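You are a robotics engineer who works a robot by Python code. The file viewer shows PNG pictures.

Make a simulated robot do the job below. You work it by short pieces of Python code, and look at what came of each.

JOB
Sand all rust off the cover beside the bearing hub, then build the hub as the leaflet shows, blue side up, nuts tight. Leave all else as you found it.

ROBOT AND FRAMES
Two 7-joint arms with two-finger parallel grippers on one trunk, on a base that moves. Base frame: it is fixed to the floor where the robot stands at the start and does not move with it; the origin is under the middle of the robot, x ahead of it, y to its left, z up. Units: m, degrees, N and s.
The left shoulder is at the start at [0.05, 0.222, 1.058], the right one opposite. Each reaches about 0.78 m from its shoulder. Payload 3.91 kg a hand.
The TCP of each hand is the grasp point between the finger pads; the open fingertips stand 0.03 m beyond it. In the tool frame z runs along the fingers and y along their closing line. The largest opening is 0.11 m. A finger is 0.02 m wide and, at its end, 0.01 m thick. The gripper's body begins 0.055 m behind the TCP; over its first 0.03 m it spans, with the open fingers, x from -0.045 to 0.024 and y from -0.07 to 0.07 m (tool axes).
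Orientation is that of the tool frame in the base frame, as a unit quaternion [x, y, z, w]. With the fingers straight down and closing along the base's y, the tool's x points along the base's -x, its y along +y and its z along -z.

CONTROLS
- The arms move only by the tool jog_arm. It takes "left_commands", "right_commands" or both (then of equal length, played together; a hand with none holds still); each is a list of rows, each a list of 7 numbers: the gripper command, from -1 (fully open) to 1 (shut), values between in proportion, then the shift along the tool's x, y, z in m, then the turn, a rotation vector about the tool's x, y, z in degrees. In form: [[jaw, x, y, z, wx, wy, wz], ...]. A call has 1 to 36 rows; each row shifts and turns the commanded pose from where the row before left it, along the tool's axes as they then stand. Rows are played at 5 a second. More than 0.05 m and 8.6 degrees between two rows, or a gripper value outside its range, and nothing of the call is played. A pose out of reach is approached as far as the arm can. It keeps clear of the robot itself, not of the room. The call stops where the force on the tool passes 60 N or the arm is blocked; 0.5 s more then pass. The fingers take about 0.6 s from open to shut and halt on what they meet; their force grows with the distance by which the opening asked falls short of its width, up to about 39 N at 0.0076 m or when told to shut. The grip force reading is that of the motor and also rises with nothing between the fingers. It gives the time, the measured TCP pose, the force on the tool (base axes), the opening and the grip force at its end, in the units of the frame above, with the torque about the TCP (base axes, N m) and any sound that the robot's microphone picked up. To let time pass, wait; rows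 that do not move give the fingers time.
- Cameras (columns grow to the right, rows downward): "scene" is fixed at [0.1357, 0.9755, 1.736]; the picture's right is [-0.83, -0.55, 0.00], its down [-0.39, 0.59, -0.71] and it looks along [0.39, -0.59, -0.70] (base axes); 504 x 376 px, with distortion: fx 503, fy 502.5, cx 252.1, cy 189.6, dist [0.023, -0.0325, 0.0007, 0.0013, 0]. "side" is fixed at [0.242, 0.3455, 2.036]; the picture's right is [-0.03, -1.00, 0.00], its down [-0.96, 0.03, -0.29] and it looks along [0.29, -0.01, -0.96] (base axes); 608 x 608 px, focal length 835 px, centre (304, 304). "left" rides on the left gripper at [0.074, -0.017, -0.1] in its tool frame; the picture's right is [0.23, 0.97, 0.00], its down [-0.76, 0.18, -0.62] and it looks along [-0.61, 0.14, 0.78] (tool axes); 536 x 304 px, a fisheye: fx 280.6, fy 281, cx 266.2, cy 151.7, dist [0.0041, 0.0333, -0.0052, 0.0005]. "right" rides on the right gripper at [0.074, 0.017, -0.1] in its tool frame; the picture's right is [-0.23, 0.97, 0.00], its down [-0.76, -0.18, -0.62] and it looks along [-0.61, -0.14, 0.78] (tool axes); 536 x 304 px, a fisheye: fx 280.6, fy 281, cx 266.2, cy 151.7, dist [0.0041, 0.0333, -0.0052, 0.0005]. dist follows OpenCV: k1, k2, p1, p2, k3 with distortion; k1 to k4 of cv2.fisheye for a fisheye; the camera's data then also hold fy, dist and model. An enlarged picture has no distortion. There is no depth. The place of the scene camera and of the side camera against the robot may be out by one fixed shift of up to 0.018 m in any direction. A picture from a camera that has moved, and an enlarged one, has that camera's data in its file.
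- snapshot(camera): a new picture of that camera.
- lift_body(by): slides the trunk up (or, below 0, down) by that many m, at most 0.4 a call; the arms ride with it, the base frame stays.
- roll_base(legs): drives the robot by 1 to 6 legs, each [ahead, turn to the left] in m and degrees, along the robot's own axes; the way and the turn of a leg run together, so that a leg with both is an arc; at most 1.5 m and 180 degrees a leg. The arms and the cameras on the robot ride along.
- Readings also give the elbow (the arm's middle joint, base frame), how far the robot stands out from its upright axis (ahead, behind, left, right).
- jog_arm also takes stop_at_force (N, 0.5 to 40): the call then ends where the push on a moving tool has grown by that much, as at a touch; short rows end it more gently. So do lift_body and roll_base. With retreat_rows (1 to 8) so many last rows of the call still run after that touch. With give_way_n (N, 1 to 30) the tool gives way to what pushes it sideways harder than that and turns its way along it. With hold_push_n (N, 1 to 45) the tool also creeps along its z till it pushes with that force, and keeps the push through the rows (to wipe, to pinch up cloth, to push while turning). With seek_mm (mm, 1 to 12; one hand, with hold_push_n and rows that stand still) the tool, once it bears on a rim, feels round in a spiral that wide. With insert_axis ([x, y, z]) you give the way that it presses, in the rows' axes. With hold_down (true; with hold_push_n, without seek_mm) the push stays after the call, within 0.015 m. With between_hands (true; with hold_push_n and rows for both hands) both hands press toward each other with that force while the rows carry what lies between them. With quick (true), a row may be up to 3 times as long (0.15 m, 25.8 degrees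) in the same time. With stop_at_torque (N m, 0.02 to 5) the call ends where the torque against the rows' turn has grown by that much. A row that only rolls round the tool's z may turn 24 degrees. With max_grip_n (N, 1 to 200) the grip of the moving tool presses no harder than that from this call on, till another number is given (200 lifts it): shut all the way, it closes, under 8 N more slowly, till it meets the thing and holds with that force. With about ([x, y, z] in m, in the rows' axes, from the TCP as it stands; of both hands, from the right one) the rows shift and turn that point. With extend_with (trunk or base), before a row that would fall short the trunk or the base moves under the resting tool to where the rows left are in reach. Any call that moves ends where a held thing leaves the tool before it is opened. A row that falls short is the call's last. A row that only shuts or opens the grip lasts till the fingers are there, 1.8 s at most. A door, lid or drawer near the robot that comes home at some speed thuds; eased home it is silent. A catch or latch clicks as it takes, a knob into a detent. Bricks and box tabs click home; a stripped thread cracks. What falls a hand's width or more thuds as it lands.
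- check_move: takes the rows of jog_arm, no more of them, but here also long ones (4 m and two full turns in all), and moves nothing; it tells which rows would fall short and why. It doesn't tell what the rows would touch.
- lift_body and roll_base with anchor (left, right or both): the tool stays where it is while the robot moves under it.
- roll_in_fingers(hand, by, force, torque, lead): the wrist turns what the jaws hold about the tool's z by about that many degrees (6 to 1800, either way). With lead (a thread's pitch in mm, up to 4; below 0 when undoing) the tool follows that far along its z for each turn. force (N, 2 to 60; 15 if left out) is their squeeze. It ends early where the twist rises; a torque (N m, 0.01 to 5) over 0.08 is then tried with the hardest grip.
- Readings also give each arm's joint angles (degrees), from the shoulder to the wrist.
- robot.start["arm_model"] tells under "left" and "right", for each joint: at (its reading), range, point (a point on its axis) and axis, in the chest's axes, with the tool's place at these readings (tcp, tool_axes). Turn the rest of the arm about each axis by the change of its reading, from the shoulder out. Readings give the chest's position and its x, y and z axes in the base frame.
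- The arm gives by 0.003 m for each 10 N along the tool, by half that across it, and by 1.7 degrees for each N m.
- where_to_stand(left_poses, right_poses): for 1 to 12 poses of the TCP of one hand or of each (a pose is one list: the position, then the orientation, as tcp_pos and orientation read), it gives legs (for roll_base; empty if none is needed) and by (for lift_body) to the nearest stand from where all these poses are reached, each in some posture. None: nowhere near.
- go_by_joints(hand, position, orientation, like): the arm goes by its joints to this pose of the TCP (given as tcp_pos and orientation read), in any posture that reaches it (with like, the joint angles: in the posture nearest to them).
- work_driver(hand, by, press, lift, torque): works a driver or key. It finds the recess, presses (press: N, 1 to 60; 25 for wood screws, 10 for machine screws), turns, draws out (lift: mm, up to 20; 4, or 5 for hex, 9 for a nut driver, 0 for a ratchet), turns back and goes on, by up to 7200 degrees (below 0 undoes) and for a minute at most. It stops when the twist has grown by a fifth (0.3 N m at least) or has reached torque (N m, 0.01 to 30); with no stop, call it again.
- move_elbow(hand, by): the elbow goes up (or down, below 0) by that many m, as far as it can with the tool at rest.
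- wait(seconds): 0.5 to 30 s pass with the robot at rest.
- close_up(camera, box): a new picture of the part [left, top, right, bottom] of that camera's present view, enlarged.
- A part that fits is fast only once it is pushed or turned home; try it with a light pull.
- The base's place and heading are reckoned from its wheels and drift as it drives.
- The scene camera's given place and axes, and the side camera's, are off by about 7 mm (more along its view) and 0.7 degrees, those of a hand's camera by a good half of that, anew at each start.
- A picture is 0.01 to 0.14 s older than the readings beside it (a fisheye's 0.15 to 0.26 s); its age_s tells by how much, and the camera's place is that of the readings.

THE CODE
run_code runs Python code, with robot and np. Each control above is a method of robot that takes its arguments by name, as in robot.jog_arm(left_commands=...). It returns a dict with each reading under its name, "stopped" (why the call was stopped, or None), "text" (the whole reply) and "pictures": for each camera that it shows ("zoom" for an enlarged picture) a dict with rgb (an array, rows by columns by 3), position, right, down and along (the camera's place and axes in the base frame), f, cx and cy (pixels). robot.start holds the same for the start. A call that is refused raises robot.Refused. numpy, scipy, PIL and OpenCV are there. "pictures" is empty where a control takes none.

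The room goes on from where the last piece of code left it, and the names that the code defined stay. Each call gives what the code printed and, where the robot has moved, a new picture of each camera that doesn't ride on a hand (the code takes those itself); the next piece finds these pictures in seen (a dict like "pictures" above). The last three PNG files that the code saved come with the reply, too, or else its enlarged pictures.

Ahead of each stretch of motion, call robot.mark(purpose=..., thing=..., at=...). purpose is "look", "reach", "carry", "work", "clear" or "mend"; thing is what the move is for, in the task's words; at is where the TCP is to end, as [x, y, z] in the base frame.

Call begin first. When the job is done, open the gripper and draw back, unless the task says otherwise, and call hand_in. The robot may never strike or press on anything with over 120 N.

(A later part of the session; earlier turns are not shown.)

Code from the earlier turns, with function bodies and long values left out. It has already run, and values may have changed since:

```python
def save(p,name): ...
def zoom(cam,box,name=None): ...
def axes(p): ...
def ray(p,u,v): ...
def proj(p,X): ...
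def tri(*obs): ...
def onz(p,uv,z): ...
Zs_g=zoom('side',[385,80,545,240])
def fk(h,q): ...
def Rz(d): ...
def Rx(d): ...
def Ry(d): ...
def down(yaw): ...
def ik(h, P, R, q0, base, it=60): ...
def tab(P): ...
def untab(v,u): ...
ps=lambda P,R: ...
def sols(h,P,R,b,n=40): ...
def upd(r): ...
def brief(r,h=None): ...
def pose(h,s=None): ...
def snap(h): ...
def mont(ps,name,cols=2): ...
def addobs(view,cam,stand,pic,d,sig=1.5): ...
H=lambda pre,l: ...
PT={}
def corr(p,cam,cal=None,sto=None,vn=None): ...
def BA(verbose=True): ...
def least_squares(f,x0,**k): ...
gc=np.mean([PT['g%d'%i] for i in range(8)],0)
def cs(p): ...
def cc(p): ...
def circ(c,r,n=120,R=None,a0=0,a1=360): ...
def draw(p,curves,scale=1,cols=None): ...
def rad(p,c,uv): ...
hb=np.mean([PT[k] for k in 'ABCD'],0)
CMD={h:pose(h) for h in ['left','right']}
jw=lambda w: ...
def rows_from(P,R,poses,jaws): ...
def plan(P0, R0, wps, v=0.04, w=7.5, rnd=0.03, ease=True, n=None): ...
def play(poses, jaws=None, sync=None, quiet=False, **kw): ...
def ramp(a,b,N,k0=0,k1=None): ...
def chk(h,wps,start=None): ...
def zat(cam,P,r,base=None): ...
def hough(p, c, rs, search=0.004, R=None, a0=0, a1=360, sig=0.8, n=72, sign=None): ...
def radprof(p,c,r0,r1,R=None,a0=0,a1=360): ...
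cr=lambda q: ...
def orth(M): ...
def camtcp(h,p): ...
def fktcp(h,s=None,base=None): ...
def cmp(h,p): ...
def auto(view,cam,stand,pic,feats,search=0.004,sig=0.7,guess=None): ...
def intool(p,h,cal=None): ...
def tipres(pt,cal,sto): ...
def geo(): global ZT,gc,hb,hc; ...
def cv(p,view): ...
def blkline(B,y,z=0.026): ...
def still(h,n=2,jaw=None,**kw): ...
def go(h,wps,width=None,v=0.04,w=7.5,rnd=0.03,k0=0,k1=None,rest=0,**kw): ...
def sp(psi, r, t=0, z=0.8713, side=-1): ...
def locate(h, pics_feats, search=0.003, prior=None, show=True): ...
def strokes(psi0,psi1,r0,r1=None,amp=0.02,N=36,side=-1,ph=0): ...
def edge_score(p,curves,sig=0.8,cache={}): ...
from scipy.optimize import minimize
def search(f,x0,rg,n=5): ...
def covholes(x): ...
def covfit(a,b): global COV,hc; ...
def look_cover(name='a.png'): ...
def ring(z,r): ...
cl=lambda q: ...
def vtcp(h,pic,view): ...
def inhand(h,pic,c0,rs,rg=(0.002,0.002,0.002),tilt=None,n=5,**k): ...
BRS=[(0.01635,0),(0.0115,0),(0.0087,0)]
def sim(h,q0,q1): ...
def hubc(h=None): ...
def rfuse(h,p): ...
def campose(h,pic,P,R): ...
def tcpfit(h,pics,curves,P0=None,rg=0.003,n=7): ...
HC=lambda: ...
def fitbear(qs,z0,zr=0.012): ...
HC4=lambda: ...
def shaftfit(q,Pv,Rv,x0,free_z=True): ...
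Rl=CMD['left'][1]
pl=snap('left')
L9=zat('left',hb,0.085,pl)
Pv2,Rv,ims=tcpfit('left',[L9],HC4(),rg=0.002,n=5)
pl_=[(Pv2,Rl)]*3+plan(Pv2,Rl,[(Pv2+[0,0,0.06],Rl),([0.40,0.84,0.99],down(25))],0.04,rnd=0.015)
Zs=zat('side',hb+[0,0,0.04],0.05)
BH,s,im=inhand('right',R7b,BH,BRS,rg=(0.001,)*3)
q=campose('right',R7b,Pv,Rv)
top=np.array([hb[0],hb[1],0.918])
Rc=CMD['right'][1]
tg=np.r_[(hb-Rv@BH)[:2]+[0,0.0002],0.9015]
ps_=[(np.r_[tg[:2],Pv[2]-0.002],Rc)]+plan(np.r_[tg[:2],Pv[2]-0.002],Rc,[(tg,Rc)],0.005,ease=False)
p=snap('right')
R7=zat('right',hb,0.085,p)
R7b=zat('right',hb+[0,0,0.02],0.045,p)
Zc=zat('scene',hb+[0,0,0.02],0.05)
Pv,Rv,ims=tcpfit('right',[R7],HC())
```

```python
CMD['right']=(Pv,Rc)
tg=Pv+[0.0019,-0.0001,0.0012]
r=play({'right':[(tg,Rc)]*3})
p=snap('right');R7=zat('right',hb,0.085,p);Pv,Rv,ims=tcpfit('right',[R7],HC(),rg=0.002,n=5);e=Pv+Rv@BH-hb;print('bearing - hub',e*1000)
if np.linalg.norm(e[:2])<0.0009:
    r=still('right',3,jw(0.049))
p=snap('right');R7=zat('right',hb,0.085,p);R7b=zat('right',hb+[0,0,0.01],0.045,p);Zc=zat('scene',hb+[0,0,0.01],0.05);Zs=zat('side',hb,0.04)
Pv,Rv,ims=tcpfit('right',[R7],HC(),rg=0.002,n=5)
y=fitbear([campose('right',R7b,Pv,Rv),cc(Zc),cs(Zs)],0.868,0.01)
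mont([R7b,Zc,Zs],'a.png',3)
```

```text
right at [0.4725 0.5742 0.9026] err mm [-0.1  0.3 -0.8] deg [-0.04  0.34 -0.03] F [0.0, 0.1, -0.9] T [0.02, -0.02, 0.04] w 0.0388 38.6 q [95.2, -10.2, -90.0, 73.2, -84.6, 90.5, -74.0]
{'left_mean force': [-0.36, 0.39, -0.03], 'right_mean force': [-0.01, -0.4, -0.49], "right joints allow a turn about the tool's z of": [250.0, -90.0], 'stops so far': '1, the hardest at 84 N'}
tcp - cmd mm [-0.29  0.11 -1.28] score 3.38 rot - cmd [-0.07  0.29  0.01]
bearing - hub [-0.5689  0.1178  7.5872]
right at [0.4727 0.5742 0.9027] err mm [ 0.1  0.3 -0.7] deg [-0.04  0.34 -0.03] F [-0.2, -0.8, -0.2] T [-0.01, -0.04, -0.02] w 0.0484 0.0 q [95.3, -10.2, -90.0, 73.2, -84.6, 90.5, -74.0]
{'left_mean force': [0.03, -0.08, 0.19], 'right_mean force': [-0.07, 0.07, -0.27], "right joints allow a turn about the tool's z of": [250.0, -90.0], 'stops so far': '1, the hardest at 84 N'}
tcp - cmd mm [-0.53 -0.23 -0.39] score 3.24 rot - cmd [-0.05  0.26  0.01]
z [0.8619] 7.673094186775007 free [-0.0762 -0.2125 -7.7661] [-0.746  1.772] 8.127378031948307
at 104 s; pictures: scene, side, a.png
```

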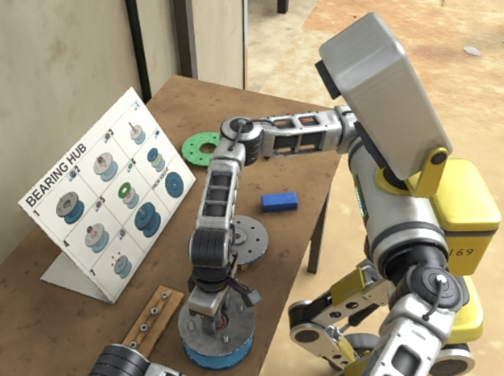

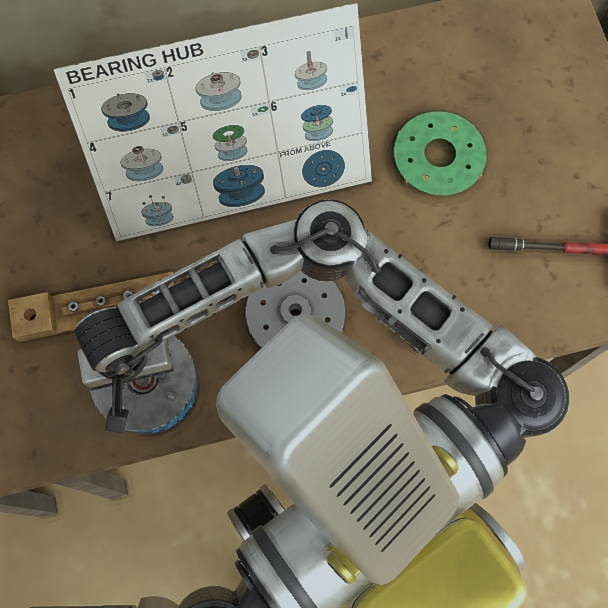

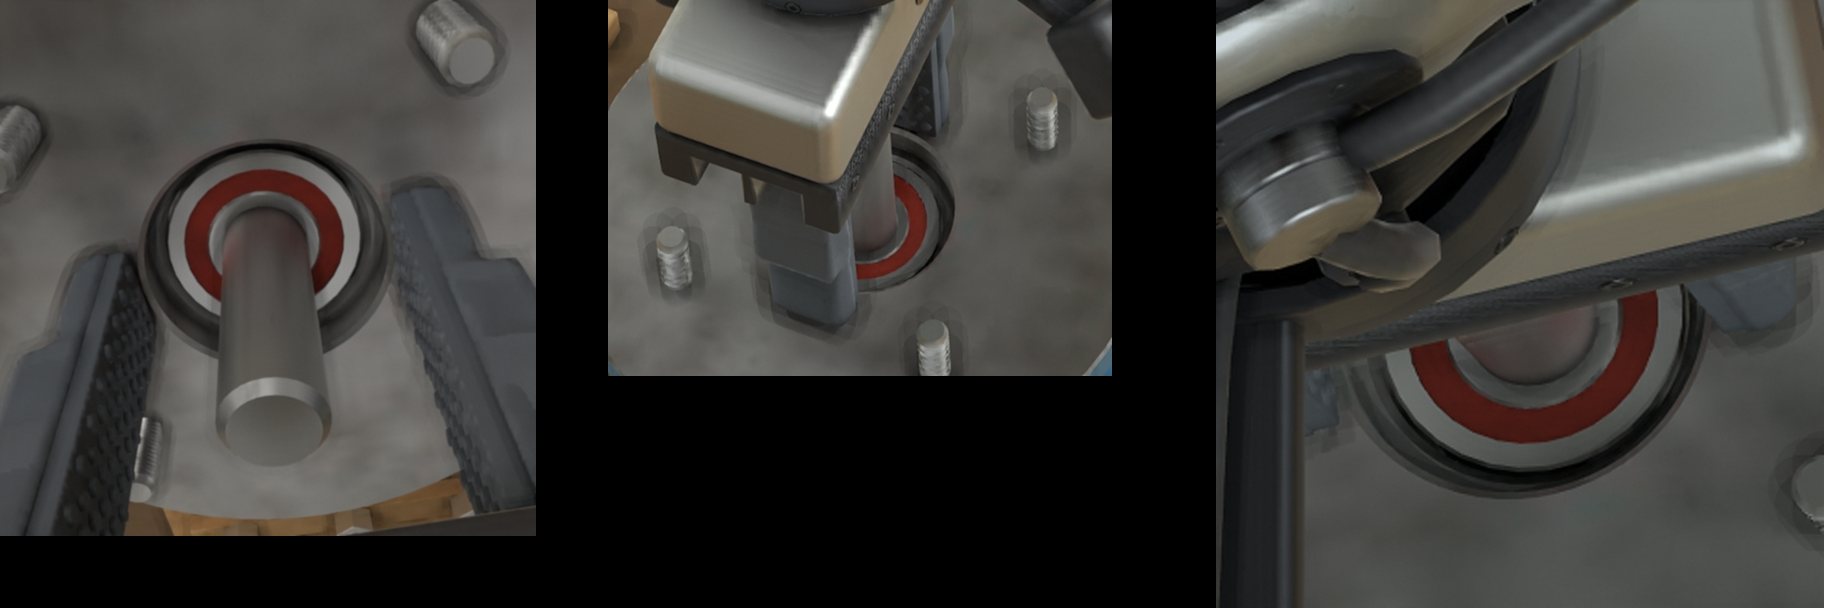

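```python
ang=lambda v:np.degrees(np.arctan2(v[1],v[0]))
gang=np.mean([((ang(PT['g%d'%i]-gc)-10)%45)+10 for i in range(8)]);sang=np.mean([ang(PT[k]-hb)%90 for k in 'ABCD']);print('gasket holes',gang,'blind',ang(PT['g3']-gc),'studs',sang,[np.linalg.norm((PT[k]-hb)[:2]) for k in 'ABCD'])
print(radprof(cs(Zs_g),gc,0.022,0.03),radprof(cs(Zs_g),gc,0.07,0.079))
YG=gang
tg=gc+Rz(YG)@np.array([0,-0.0495,0]);tg[2]=0.8425
CMD['right']=(Pv,Rc)
robot.mark(purpose='reach',thing='gasket',at=[float(v) for v in tg])
r=go('right',[(Pv+[0,0,0.065],Rc),([0.62,0.36,0.965],down(13)),([0.80,0.11,0.925],down(YG)),(tg+[-0.003,0,0.04],down(YG))],width=0.064,k0=4,v=0.045,rnd=0.02,rest=3)
p=snap('right');R9=zat('right',gc,0.09,p);Zs=zat('side',hb,0.08);Zc=zat('scene',hb,0.08)
GC=lambda:[circ(gc,0.0747,120),circ(gc,0.026,60)]+[circ(PT['g%d'%i],0.0046,16) for i in range(8)]
Pv,Rv,ims=tcpfit('right',[R9],GC(),rg=0.004)
mont([ims[0],draw(cs(Zs),hubc()),draw(cc(Zc),hubc())],'a.png',3)
```

```text
gasket holes 14.819372978447774 blind -165.20872011265382 studs 58.034616605965546 [np.float64(0.05047818208455143), np.float64(0.05089359935086354), np.float64(0.050725418347879636), np.float64(0.05090268372085041)]
[(np.float64(25.9), np.float64(13.5))] [(np.float64(74.7), np.float64(13.3))]
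right at [0.8599 0.0693 0.882 ] err mm [-0.1 -0.2 -0.5] deg [ 0.07  0.36 -0.11] F [0.0, -0.6, 0.6] T [0.0, -0.01, 0.0] w 0.0639 0.0 q [88.0, 79.4, -85.4, 85.2, -90.3, 93.0, -153.4]
{'left_mean force': [-0.06, -0.04, -0.27], 'right_mean force': [0.4, 0.04, -0.46], "right joints allow a turn about the tool's z of": [320.0, -10.0], 'stops so far': '1, the hardest at 84 N'}
tcp - cmd mm [0.6  0.38 0.43] score 4.31 rot - cmd [ 0.01  0.41 -0.06]
at 108 s; pictures: scene, side, a.png
```

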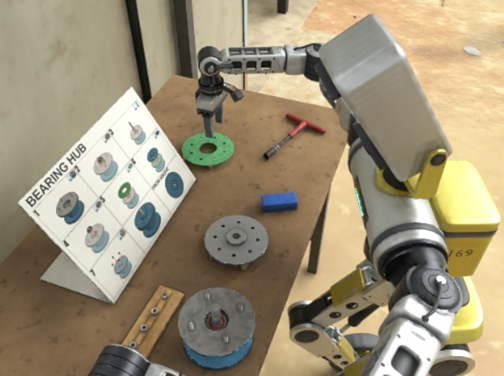

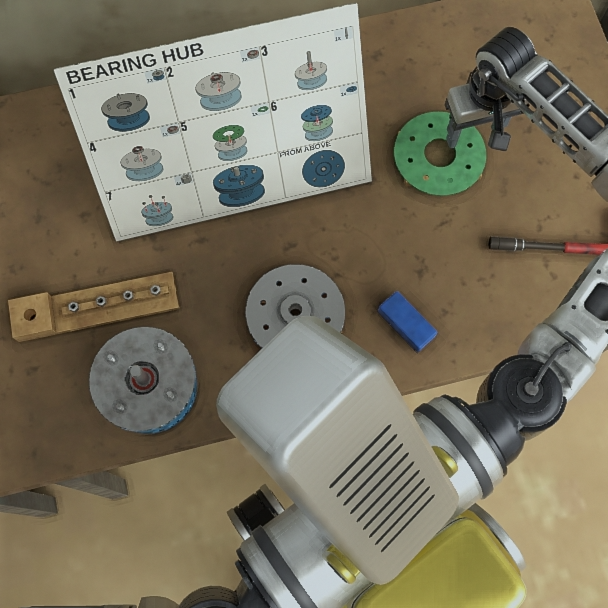

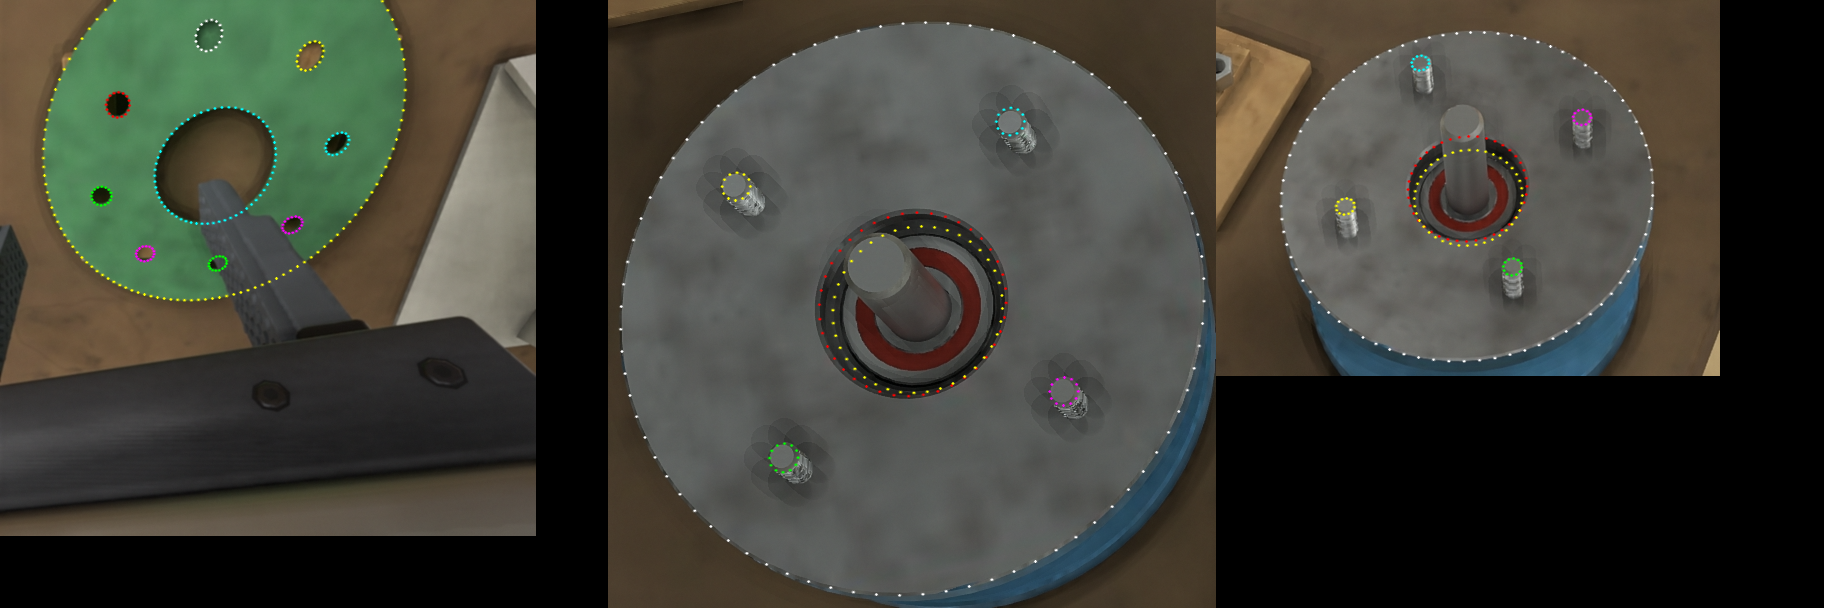

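```python
def studs(x): return [np.array([x[0]+x[4]*np.cos(np.radians(x[3]+90*k)),x[1]+x[4]*np.sin(np.radians(x[3]+90*k)),x[2]]) for k in range(4)]
zz=[(zat('side',PT[k],0.03),'side') for k in 'ABCD']+[(zat('scene',PT[k],0.03),'scene') for k in 'ABCD']
print(radprof(cs(zz[0][0]),PT['A'],0.002,0.005))
order=[0,3,2,1]
f=lambda x:sum(edge_score(corr(z,c),[circ(studs(x)[order[i%4]],0.0032,30)]) for i,(z,c) in enumerate(zz))
xs,s=search(f,[hb[0],hb[1],0.8896,58,0.0507],[0.0006,0.0006,0.001,0.6,0.0004],3);print(xs,s)
CMD['right']=(Pv,CMD['right'][1])
r=go('right',[(tg+[0,0,0.02],down(YG)),(tg,down(YG))],v=0.016,rnd=0.008,rest=2)
p=snap('right');R9=zat('right',gc,0.09,p);Pv,Rv,ims=tcpfit('right',[R9],GC(),rg=0.003,n=5);print('gasket centre in tool',Rv.T@(gc-Pv)*1000)
mont([ims[0],zat('right',tg-[0,0,0.025],0.05,p),zat('scene',gc,0.09)],'a.png',3)
```

```text
[(np.float64(2.5), np.float64(5.0)), (np.float64(3.5), np.float64(9.9)), (np.float64(4.2), np.float64(3.7))]
[ 0.4726  0.5736  0.8907 57.8382  0.0507] 22.90924240190623
right at [0.8638 0.0691 0.8393] err mm [ 0.8 -0.4 -3.2] deg [-0.14  0.21 -0.11] F [0.1, -0.3, 0.1] T [-0.01, -0.02, -0.01] w 0.0639 0.0 q [83.1, 78.7, -87.2, 83.9, -90.7, 86.3, -154.0]
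{'left_mean force': [-0.1, 0.23, 0.16], 'right_mean force': [0.26, -0.18, -0.37], "right joints allow a turn about the tool's z of": [320.0, -10.0], 'stops so far': '1, the hardest at 84 N'}
tcp - cmd mm [ 1.44 -0.54  0.3 ] score 4.1 rot - cmd [-0.09  0.36 -0.09]
gasket centre in tool [ 1.1689 50.381  24.8205]
at 110 s; pictures: scene, side, a.png
```

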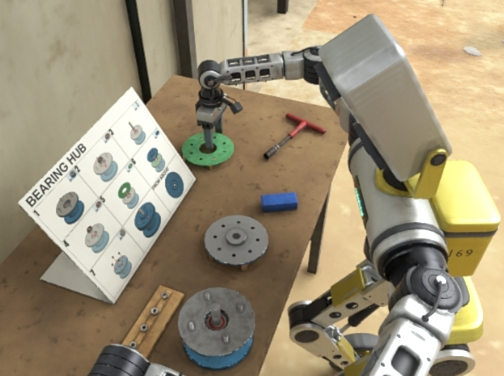

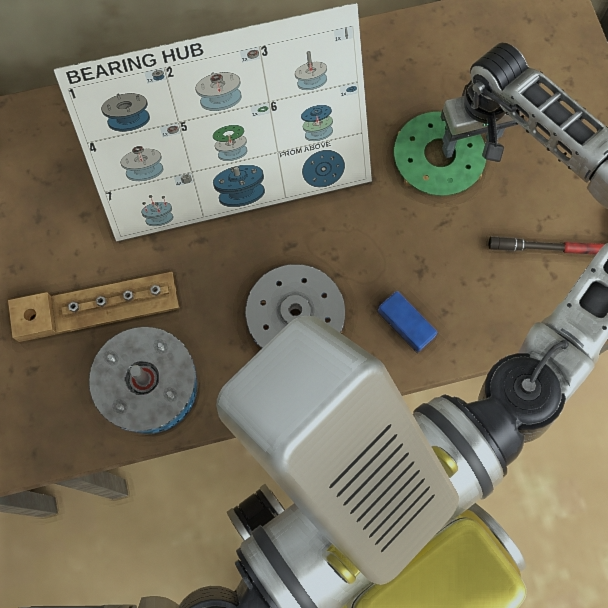

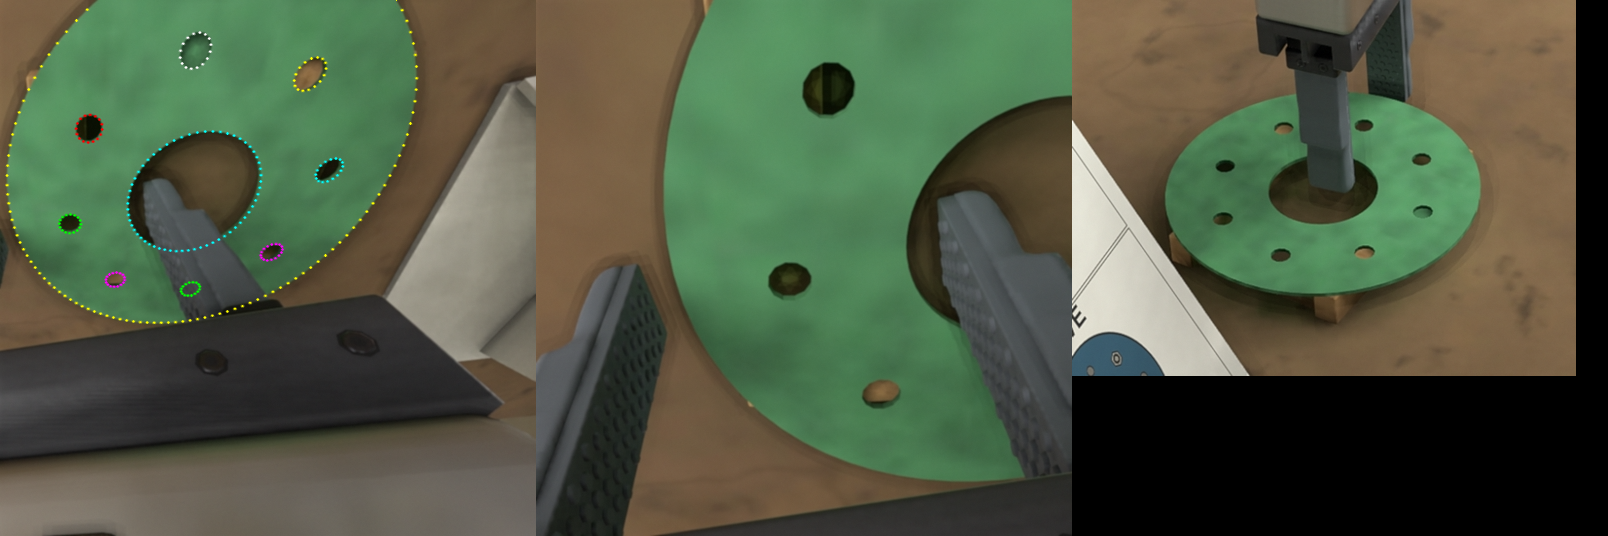

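```python
Rc=CMD['right'][1];CMD['right']=(Pv,Rc);t2=Pv+Rc@np.array([0.001,0.0008,0])
r=play({'right':[(t2,Rc)]*2},quiet=True)
r=still('right',1,1.0,max_grip_n=20)
r=still('right',2,quiet=True)
p=snap('right');R9=zat('right',gc,0.09,p)
def discfit(h,pics,x0,curv,rg=(0.002,0.002,0.002,1.5,1.5,1.5),n=3):
    # pose of a held disc in the tool frame: centre, turn about its axis, two tilts
    qs=[intool(pic,h) for pic in pics]
    def cu(x):
        R=Rx(x[4])@Ry(x[5])@Rz(x[3]);return [c@R.T+x[:3] for c in curv]
    f=lambda x:sum(edge_score(q,cu(x)) for q in qs)
    x,s=search(f,x0,rg,n)
    s2=minimize(lambda y:-f(x+y*np.array(rg)),np.zeros(6),method='Powell',options=dict(xtol=0.003,ftol=1e-4));x=x+s2.x*np.array(rg)
    print('disc in tool',np.round(x[:3]*1000,2),np.round(x[3:],2),round(-s2.fun,2))
    return x,[draw(q,cu(x)) for q in qs]
hol=lambda R=0.0507,r=0.0046:[circ([R*np.cos(a),R*np.sin(a),0],r,20) for a in np.radians(np.arange(8)*45)]
GCV=[circ([0,0,0],0.0747,120),circ([0,0,0],0.0259,60)]+hol()
GX,ims=discfit('right',[R9],[0,0.0495,0.0248,0,0,0],GCV)
mont([ims[0]],'a.png',1)
```

```text
{"right joints allow a turn about the tool's z of": [320.0, -10.0], 'stops so far': '1, the hardest at 84 N'}
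right at [0.8618 0.07   0.8403] err mm [-1.4  0.6 -2.5] deg [-0.04  0.34 -0.  ] F [0.0, -0.6, -0.1] T [0.01, 0.03, -0.03] w 0.0493 17.4 q [83.1, 78.8, -87.2, 84.2, -90.7, 86.3, -153.8]
{'left_mean force': [-0.19, 0.08, -0.07], 'right_mean force': [0.05, -0.25, 0.02], "right joints allow a turn about the tool's z of": [320.0, -10.0], 'stops so far': '1, the hardest at 84 N'}
{'left_mean force': [-0.28, -0.21, -0.03], 'right_mean force': [-0.12, 0.01, -0.22], "right joints allow a turn about the tool's z of": [320.0, -10.0], 'stops so far': '1, the hardest at 84 N'}
disc in tool [-0.06 49.43 23.91] [ 0.61  0.11 -0.46] 4.18
at 112 s; pictures: scene, side, a.png
```

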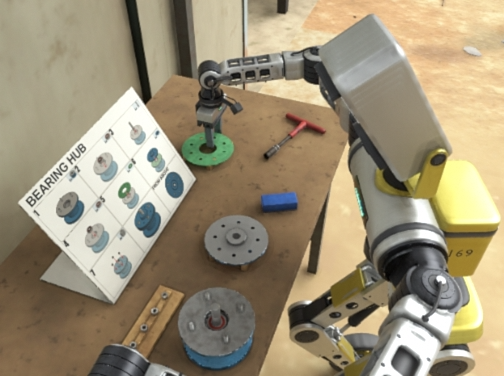

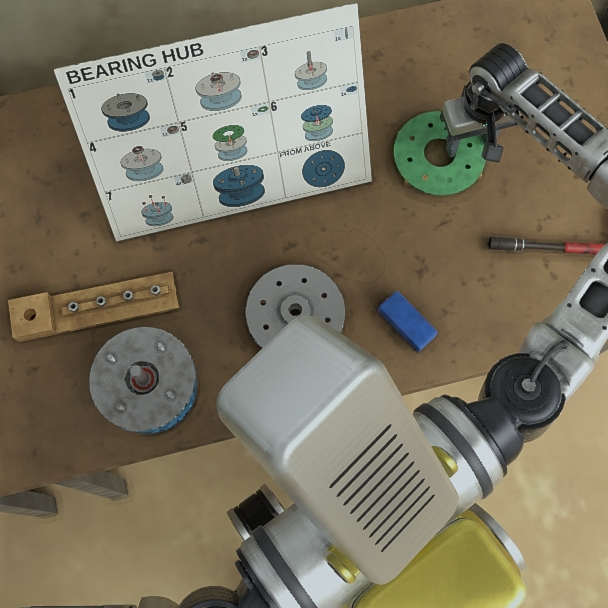

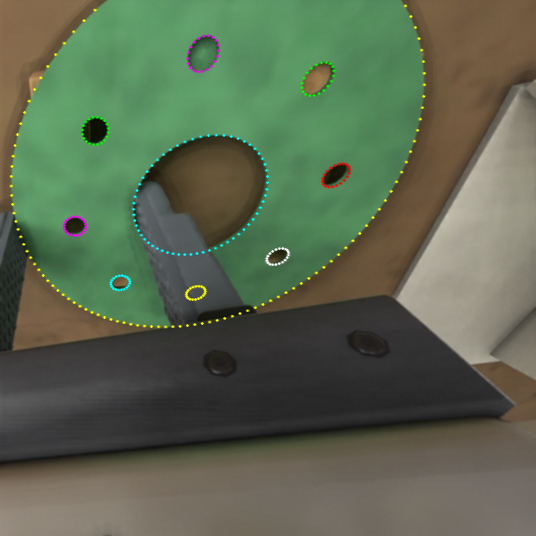

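```python
SANG=57.9;YP=SANG-45+GX[3];Rp=down(YP)
tg=hb-Rp@GX[:3];tg[2]=0.9245
P0=CMD['right'][0]
robot.mark(purpose='carry',thing='gasket',at=[float(tg[0]),float(tg[1]),0.903])
wps=[(P0+[0,0,0.04],Rc),([0.72,0.13,0.935],Rp),([0.52,0.44,0.975],Rp),(np.r_[tg[:2],0.97],Rp),(np.r_[tg[:2],0.952],Rp)]
r=go('right',wps,v=0.04,rnd=0.018,rest=3)
p=snap('right');R9=zat('right',hb+[0,0,0.04],0.09,p);Zc=zat('scene',hb+[0,0,0.03],0.09);Zs=zat('side',hb+[0,0,0.03],0.09)
GX,ims=discfit('right',[R9],GX,GCV,rg=(0.001,0.001,0.001,0.7,1,1))
P,R=camtcp('right',p);R=rfuse('right',p)
def wcurves(P,R,x,curv):
    Q=Rx(x[4])@Ry(x[5])@Rz(x[3]);return [(c@Q.T+x[:3])@R.T+P for c in curv]
def worldfit(qs,P,R,x,curv,rg=0.003):
    f=lambda d:sum(edge_score(q,wcurves(P+d[:3],Rz(d[3])@R,x,curv)) for q in qs)
    d,s=search(f,[0,0,0,0],[rg,rg,rg,0.6],5);P2,R2=P+d[:3],Rz(d[3])@R
    return P2,R2,[draw(q,wcurves(P2,R2,x,curv)) for q in qs]
def report(P,R,x):
    c=P+R@x[:3];Q=R@Rx(x[4])@Ry(x[5])@Rz(x[3]);a=(ang(Q[:,0])-SANG+22.5)%45-22.5
    print('disc - hub mm',np.round((c-hb)*1000,2),'angle err',round(a,2),'tilt',np.round(np.degrees(Q[:2,2]),2));return c,a
Pv,Rv,im2=worldfit([cc(Zc),cs(Zs)],CMD['right'][0],R,GX,GCV);print((Pv-CMD['right'][0])*1000);report(Pv,Rv,GX)
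mont(ims+im2,'a.png',3)
```

```text
right at [0.4825 0.5253 0.952 ] err mm [-1.8 -0.4  0. ] deg [-0.01  0.11  0.27] F [-0.6, 0.0, -1.0] T [0.0, 0.01, -0.03] w 0.0493 17.0 q [100.0, -1.1, -85.9, 86.6, -80.1, 94.3, -69.8]
{'left_mean force': [0.27, 0.0, -0.19], 'right_mean force': [0.03, 0.22, -1.07], "right joints allow a turn about the tool's z of": [280.0, -100.0], 'stops so far': '1, the hardest at 84 N'}
disc in tool [-0.13 49.56 23.81] [ 0.51  0.25 -0.53] 3.17
[-2.3383  0.0828  0.4993]
disc - hub mm [-2.64  0.17 59.04] angle err 0.44 tilt [ 0.42 -0.08]
at 116 s; pictures: scene, side, a.png
```

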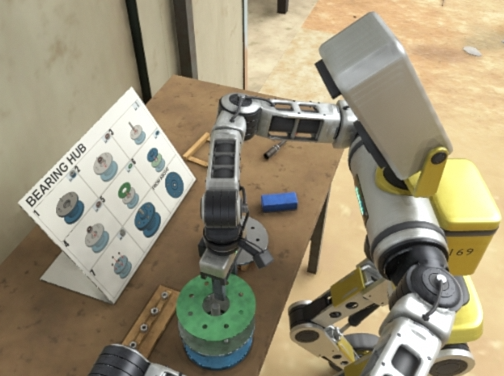

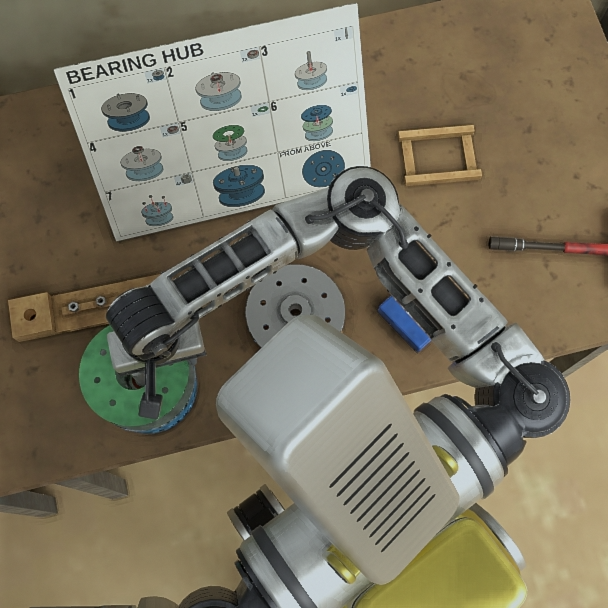

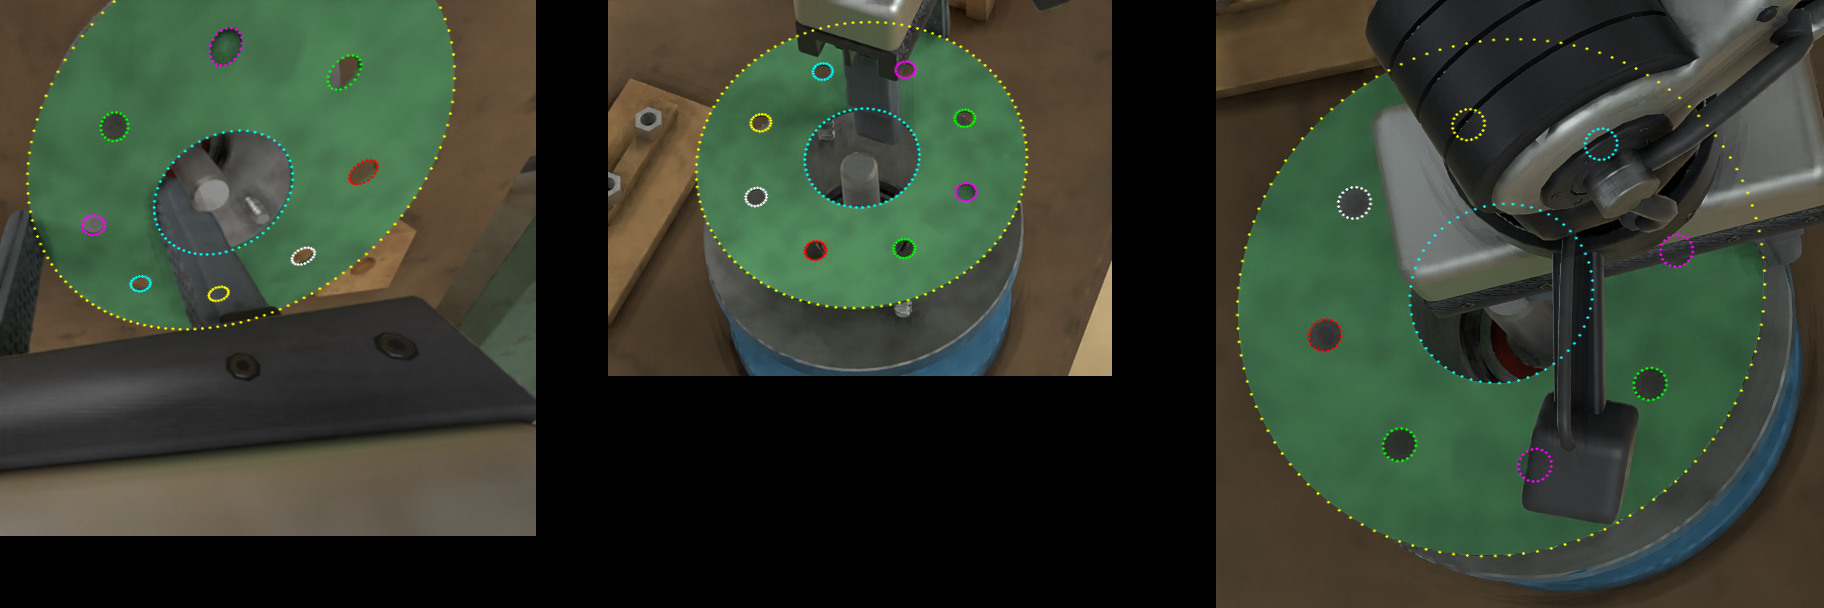

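```python
def align(h,Pv,Rv,x,ztop,gain=1.0):
    c,a=report(Pv,Rv,x);Pc,Rc=CMD[h]
    Q=Rz(-a*gain);want=np.array([hbx[0],hbx[1],ztop])
    Pn=want-Q@(c-Pv);CMD[h]=(Pv.copy(),Rc);return Pn,Q@Rc
hbx=(hb+np.r_[xs[:2],hb[2]])/2
Pn,Rn=align('right',Pv,Rv,GX,0.8955)
r=go('right',[(Pn+[0,0,0.022],Rn),(Pn,Rn)],v=0.012,rnd=0.006,rest=3)
p=snap('right');R9=zat('right',hb+[0,0,0.025],0.09,p);Zc=zat('scene',hb+[0,0,0.02],0.085);Zs=zat('side',hb+[0,0,0.02],0.085)
Pv,Rv,im2=worldfit([cc(Zc),cs(Zs)],CMD['right'][0],rfuse('right',p),GX,GCV);print((Pv-CMD['right'][0])*1000);report(Pv,Rv,GX)
mont([R9,Zc,Zs],'a.png',3)
```

```text
disc - hub mm [-2.64  0.17 59.04] angle err 0.44 tilt [ 0.42 -0.08]
right at [0.4844 0.5247 0.9174] err mm [ 0.3 -0.8 -1.9] deg [-0.01  0.11  0.26] F [-0.2, 0.6, -0.5] T [-0.01, 0.02, -0.02] w 0.0493 17.4 q [96.8, -0.4, -88.9, 88.2, -83.2, 91.2, -69.0]
{'left_mean force': [0.26, -0.23, -0.19], 'right_mean force': [0.31, 0.26, -0.52], "right joints allow a turn about the tool's z of": [270.0, -100.0], 'stops so far': '1, the hardest at 84 N'}
[ 0.5355 -0.9915 -1.205 ]
disc - hub mm [ 0.48 -1.08 24.58] angle err -0.04 tilt [ 0.45 -0.09]
at 118 s; pictures: scene, side, a.png
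```

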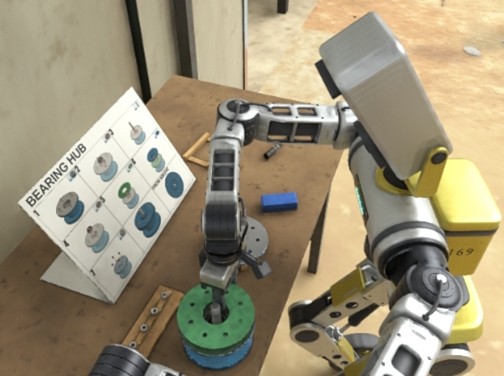

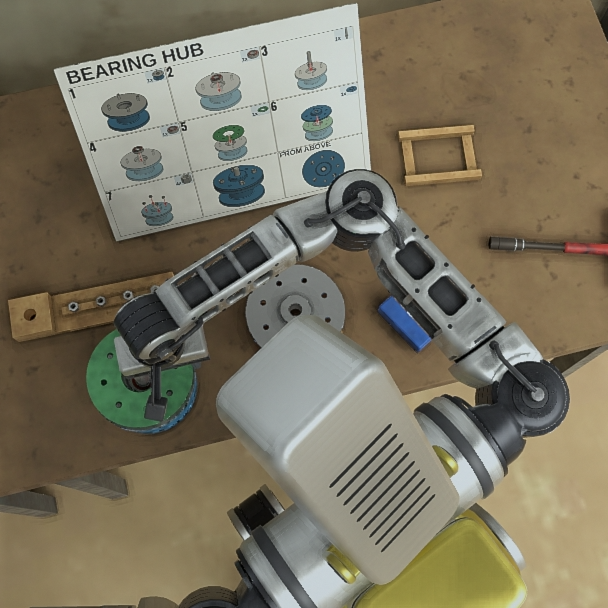

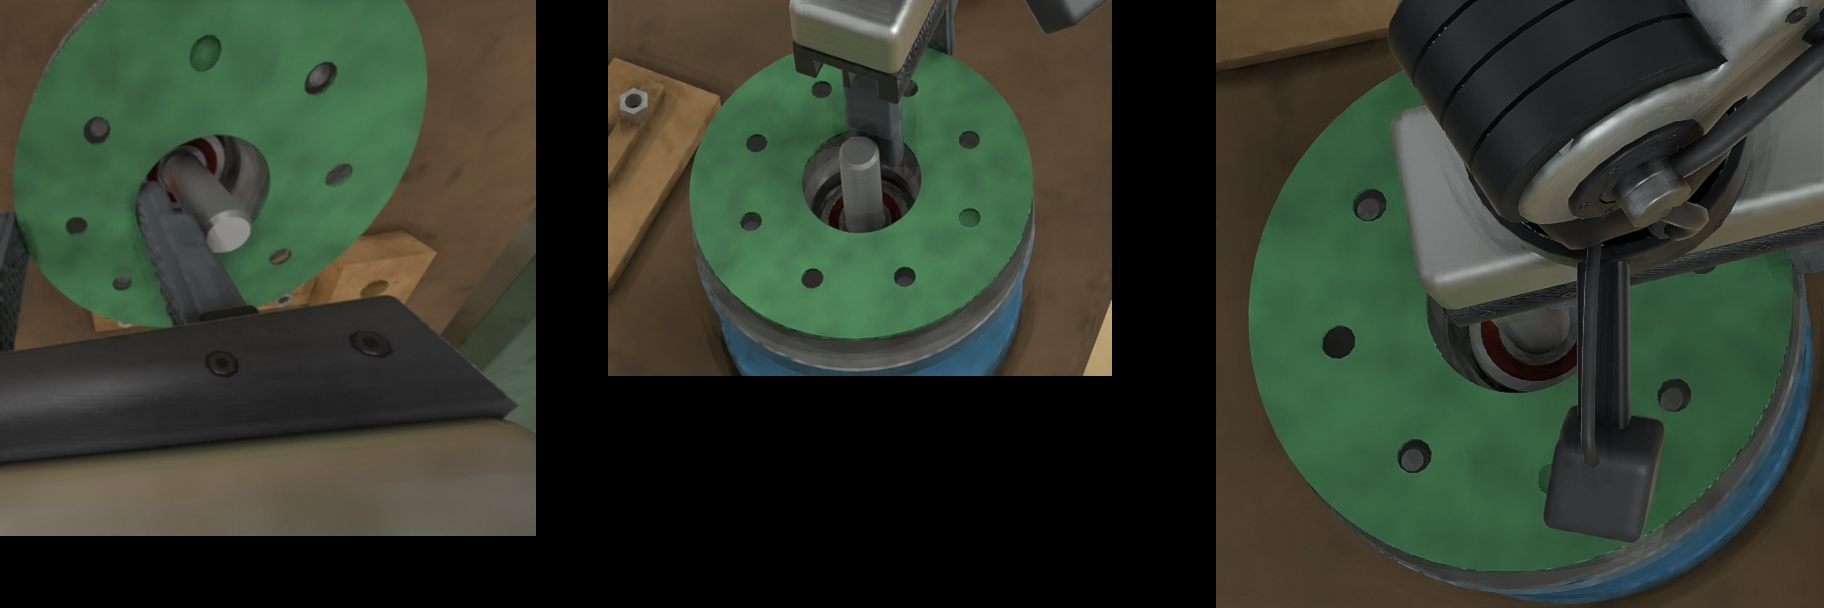

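```python
Pn,Rn=align('right',Pv,Rv,GX,0.8943)
ps_=[(Pn,Rn)]*2+plan(Pn,Rn,[(np.r_[Pn[:2],0.9025],Rn)],0.003,ease=False)
r=play({'right':ps_+[ps_[-1]]*2},stop_at_force=4)
p=snap('right');R9=zat('right',hb+[0,0,0.01],0.09,p);Zc=zat('scene',hb+[0,0,0.01],0.085);Zs=zat('side',hb+[0,0,0.01],0.085)
Pv,Rv,im2=worldfit([cc(Zc),cs(Zs)],CMD['right'][0],rfuse('right',p),GX,GCV);print((Pv-CMD['right'][0])*1000);report(Pv,Rv,GX)
mont([R9,Zc,Zs],'a.png',3)
```

```text
disc - hub mm [ 0.48 -1.08 24.58] angle err -0.04 tilt [ 0.45 -0.09]
right at [0.4851 0.5258 0.9019] err mm [ 1.   0.3 -0.6] deg [-0.01  0.11  0.21] F [-0.4, 0.0, -0.4] T [0.0, 0.01, 0.02] w 0.0493 17.3 q [95.4, -0.6, -90.1, 88.1, -84.5, 89.9, -69.0]
{'left_mean force': [0.26, -0.05, -0.02], 'right_mean force': [-0.24, -0.09, -0.64], "right joints allow a turn about the tool's z of": [270.0, -100.0], 'stops so far': '1, the hardest at 84 N'}
[0.4204 0.5038 0.8814]
disc - hub mm [0.35 0.4  9.87] angle err -0.05 tilt [ 0.44 -0.14]
at 120 s; pictures: scene, side, a.png
```

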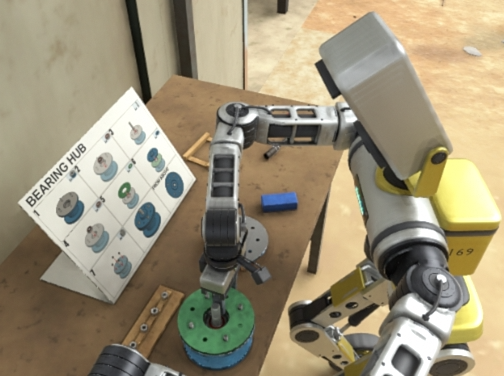

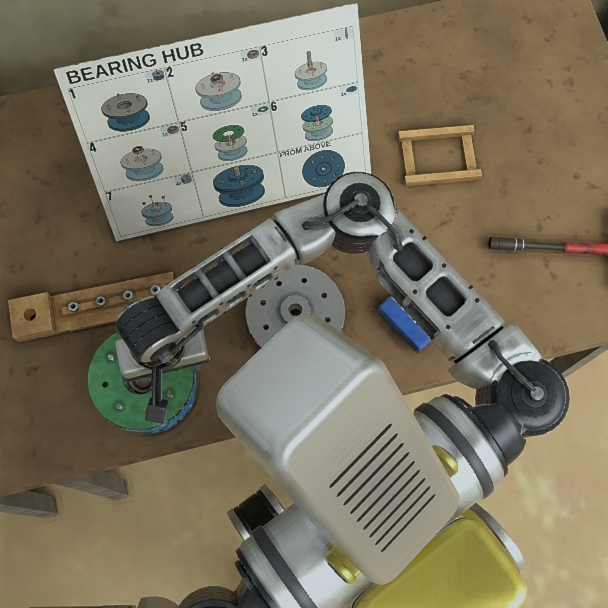

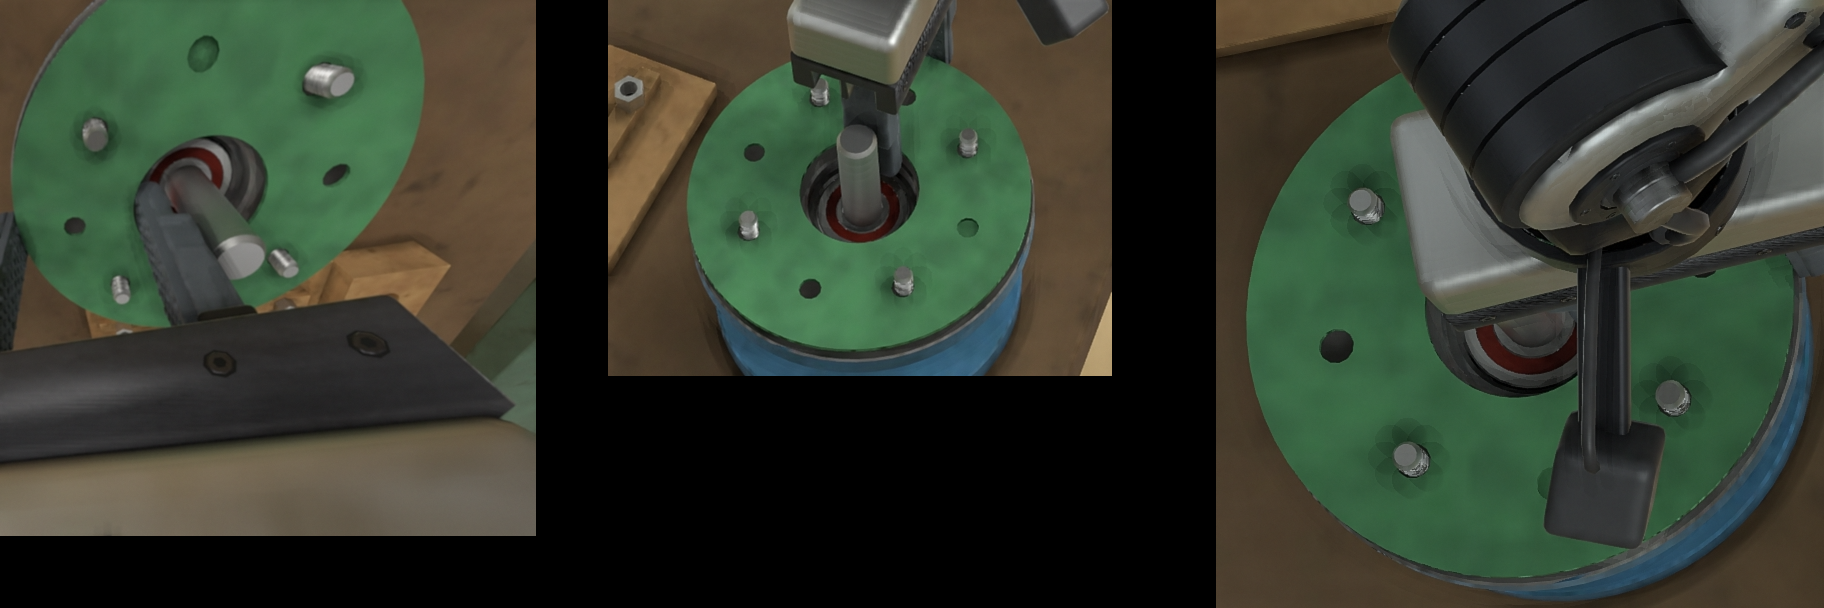

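```python
robot.mark(purpose='clear',thing='gasket',at=[float(Pv[0]),float(Pv[1]),0.965])
r=still('right',3,jw(0.054),max_grip_n=200)
p=snap('right');R9=zat('right',hb+[0,0,0.01],0.09,p);Zc=zat('scene',hb+[0,0,0.01],0.085);Zs=zat('side',hb+[0,0,0.01],0.085)
def flatfit(qs,curv,z0,a0=12.9,zr=0.005):
    def cu(x):
        R=Rx(x[4])@Ry(x[5])@Rz(x[3]);return [c@R.T+x[:3] for c in curv]
    f=lambda x:sum(edge_score(q,cu(x)) for q in qs)
    z,s=search(lambda z:f(np.array([hbx[0],hbx[1],z[0],a0,0,0])),[z0],[zr],21)
    rg=np.array([0.001,0.001,0.001,1,1,1]);x=np.array([hbx[0],hbx[1],z[0],a0,0,0])
    s2=minimize(lambda y:-f(x+y*rg),np.zeros(6),method='Nelder-Mead',options=dict(initial_simplex=np.vstack([np.zeros(6),np.eye(6)*0.4]),xatol=0.01,fatol=1e-4));x=x+s2.x*rg
    print('disc - hub',np.round((x[:3]-hb)*1000,2),np.round(x[3:],2),round(-s2.fun,2));return x,[draw(q,cu(x)) for q in qs]
x,ims=flatfit([cc(Zc),cs(Zs)],GCV,0.875)
mont([R9]+ims,'a.png',3)
```

```text
right at [0.4831 0.5277 0.9037] err mm [-1.   2.2  1.2] deg [-0.01  0.11  0.21] F [0.1, -0.8, -0.2] T [0.0, 0.01, 0.0] w 0.0542 0.0 q [95.4, -0.8, -90.1, 87.9, -84.5, 89.9, -69.0]
{'left_mean force': [0.26, 0.0, -0.07], 'right_mean force': [0.44, -0.95, -0.12], "right joints allow a turn about the tool's z of": [270.0, -100.0], 'stops so far': '1, the hardest at 84 N'}
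disc - hub [-0.16  1.04  3.36] [12.79 -0.4  -0.25] 6.42
at 121 s; pictures: scene, side, a.png
```

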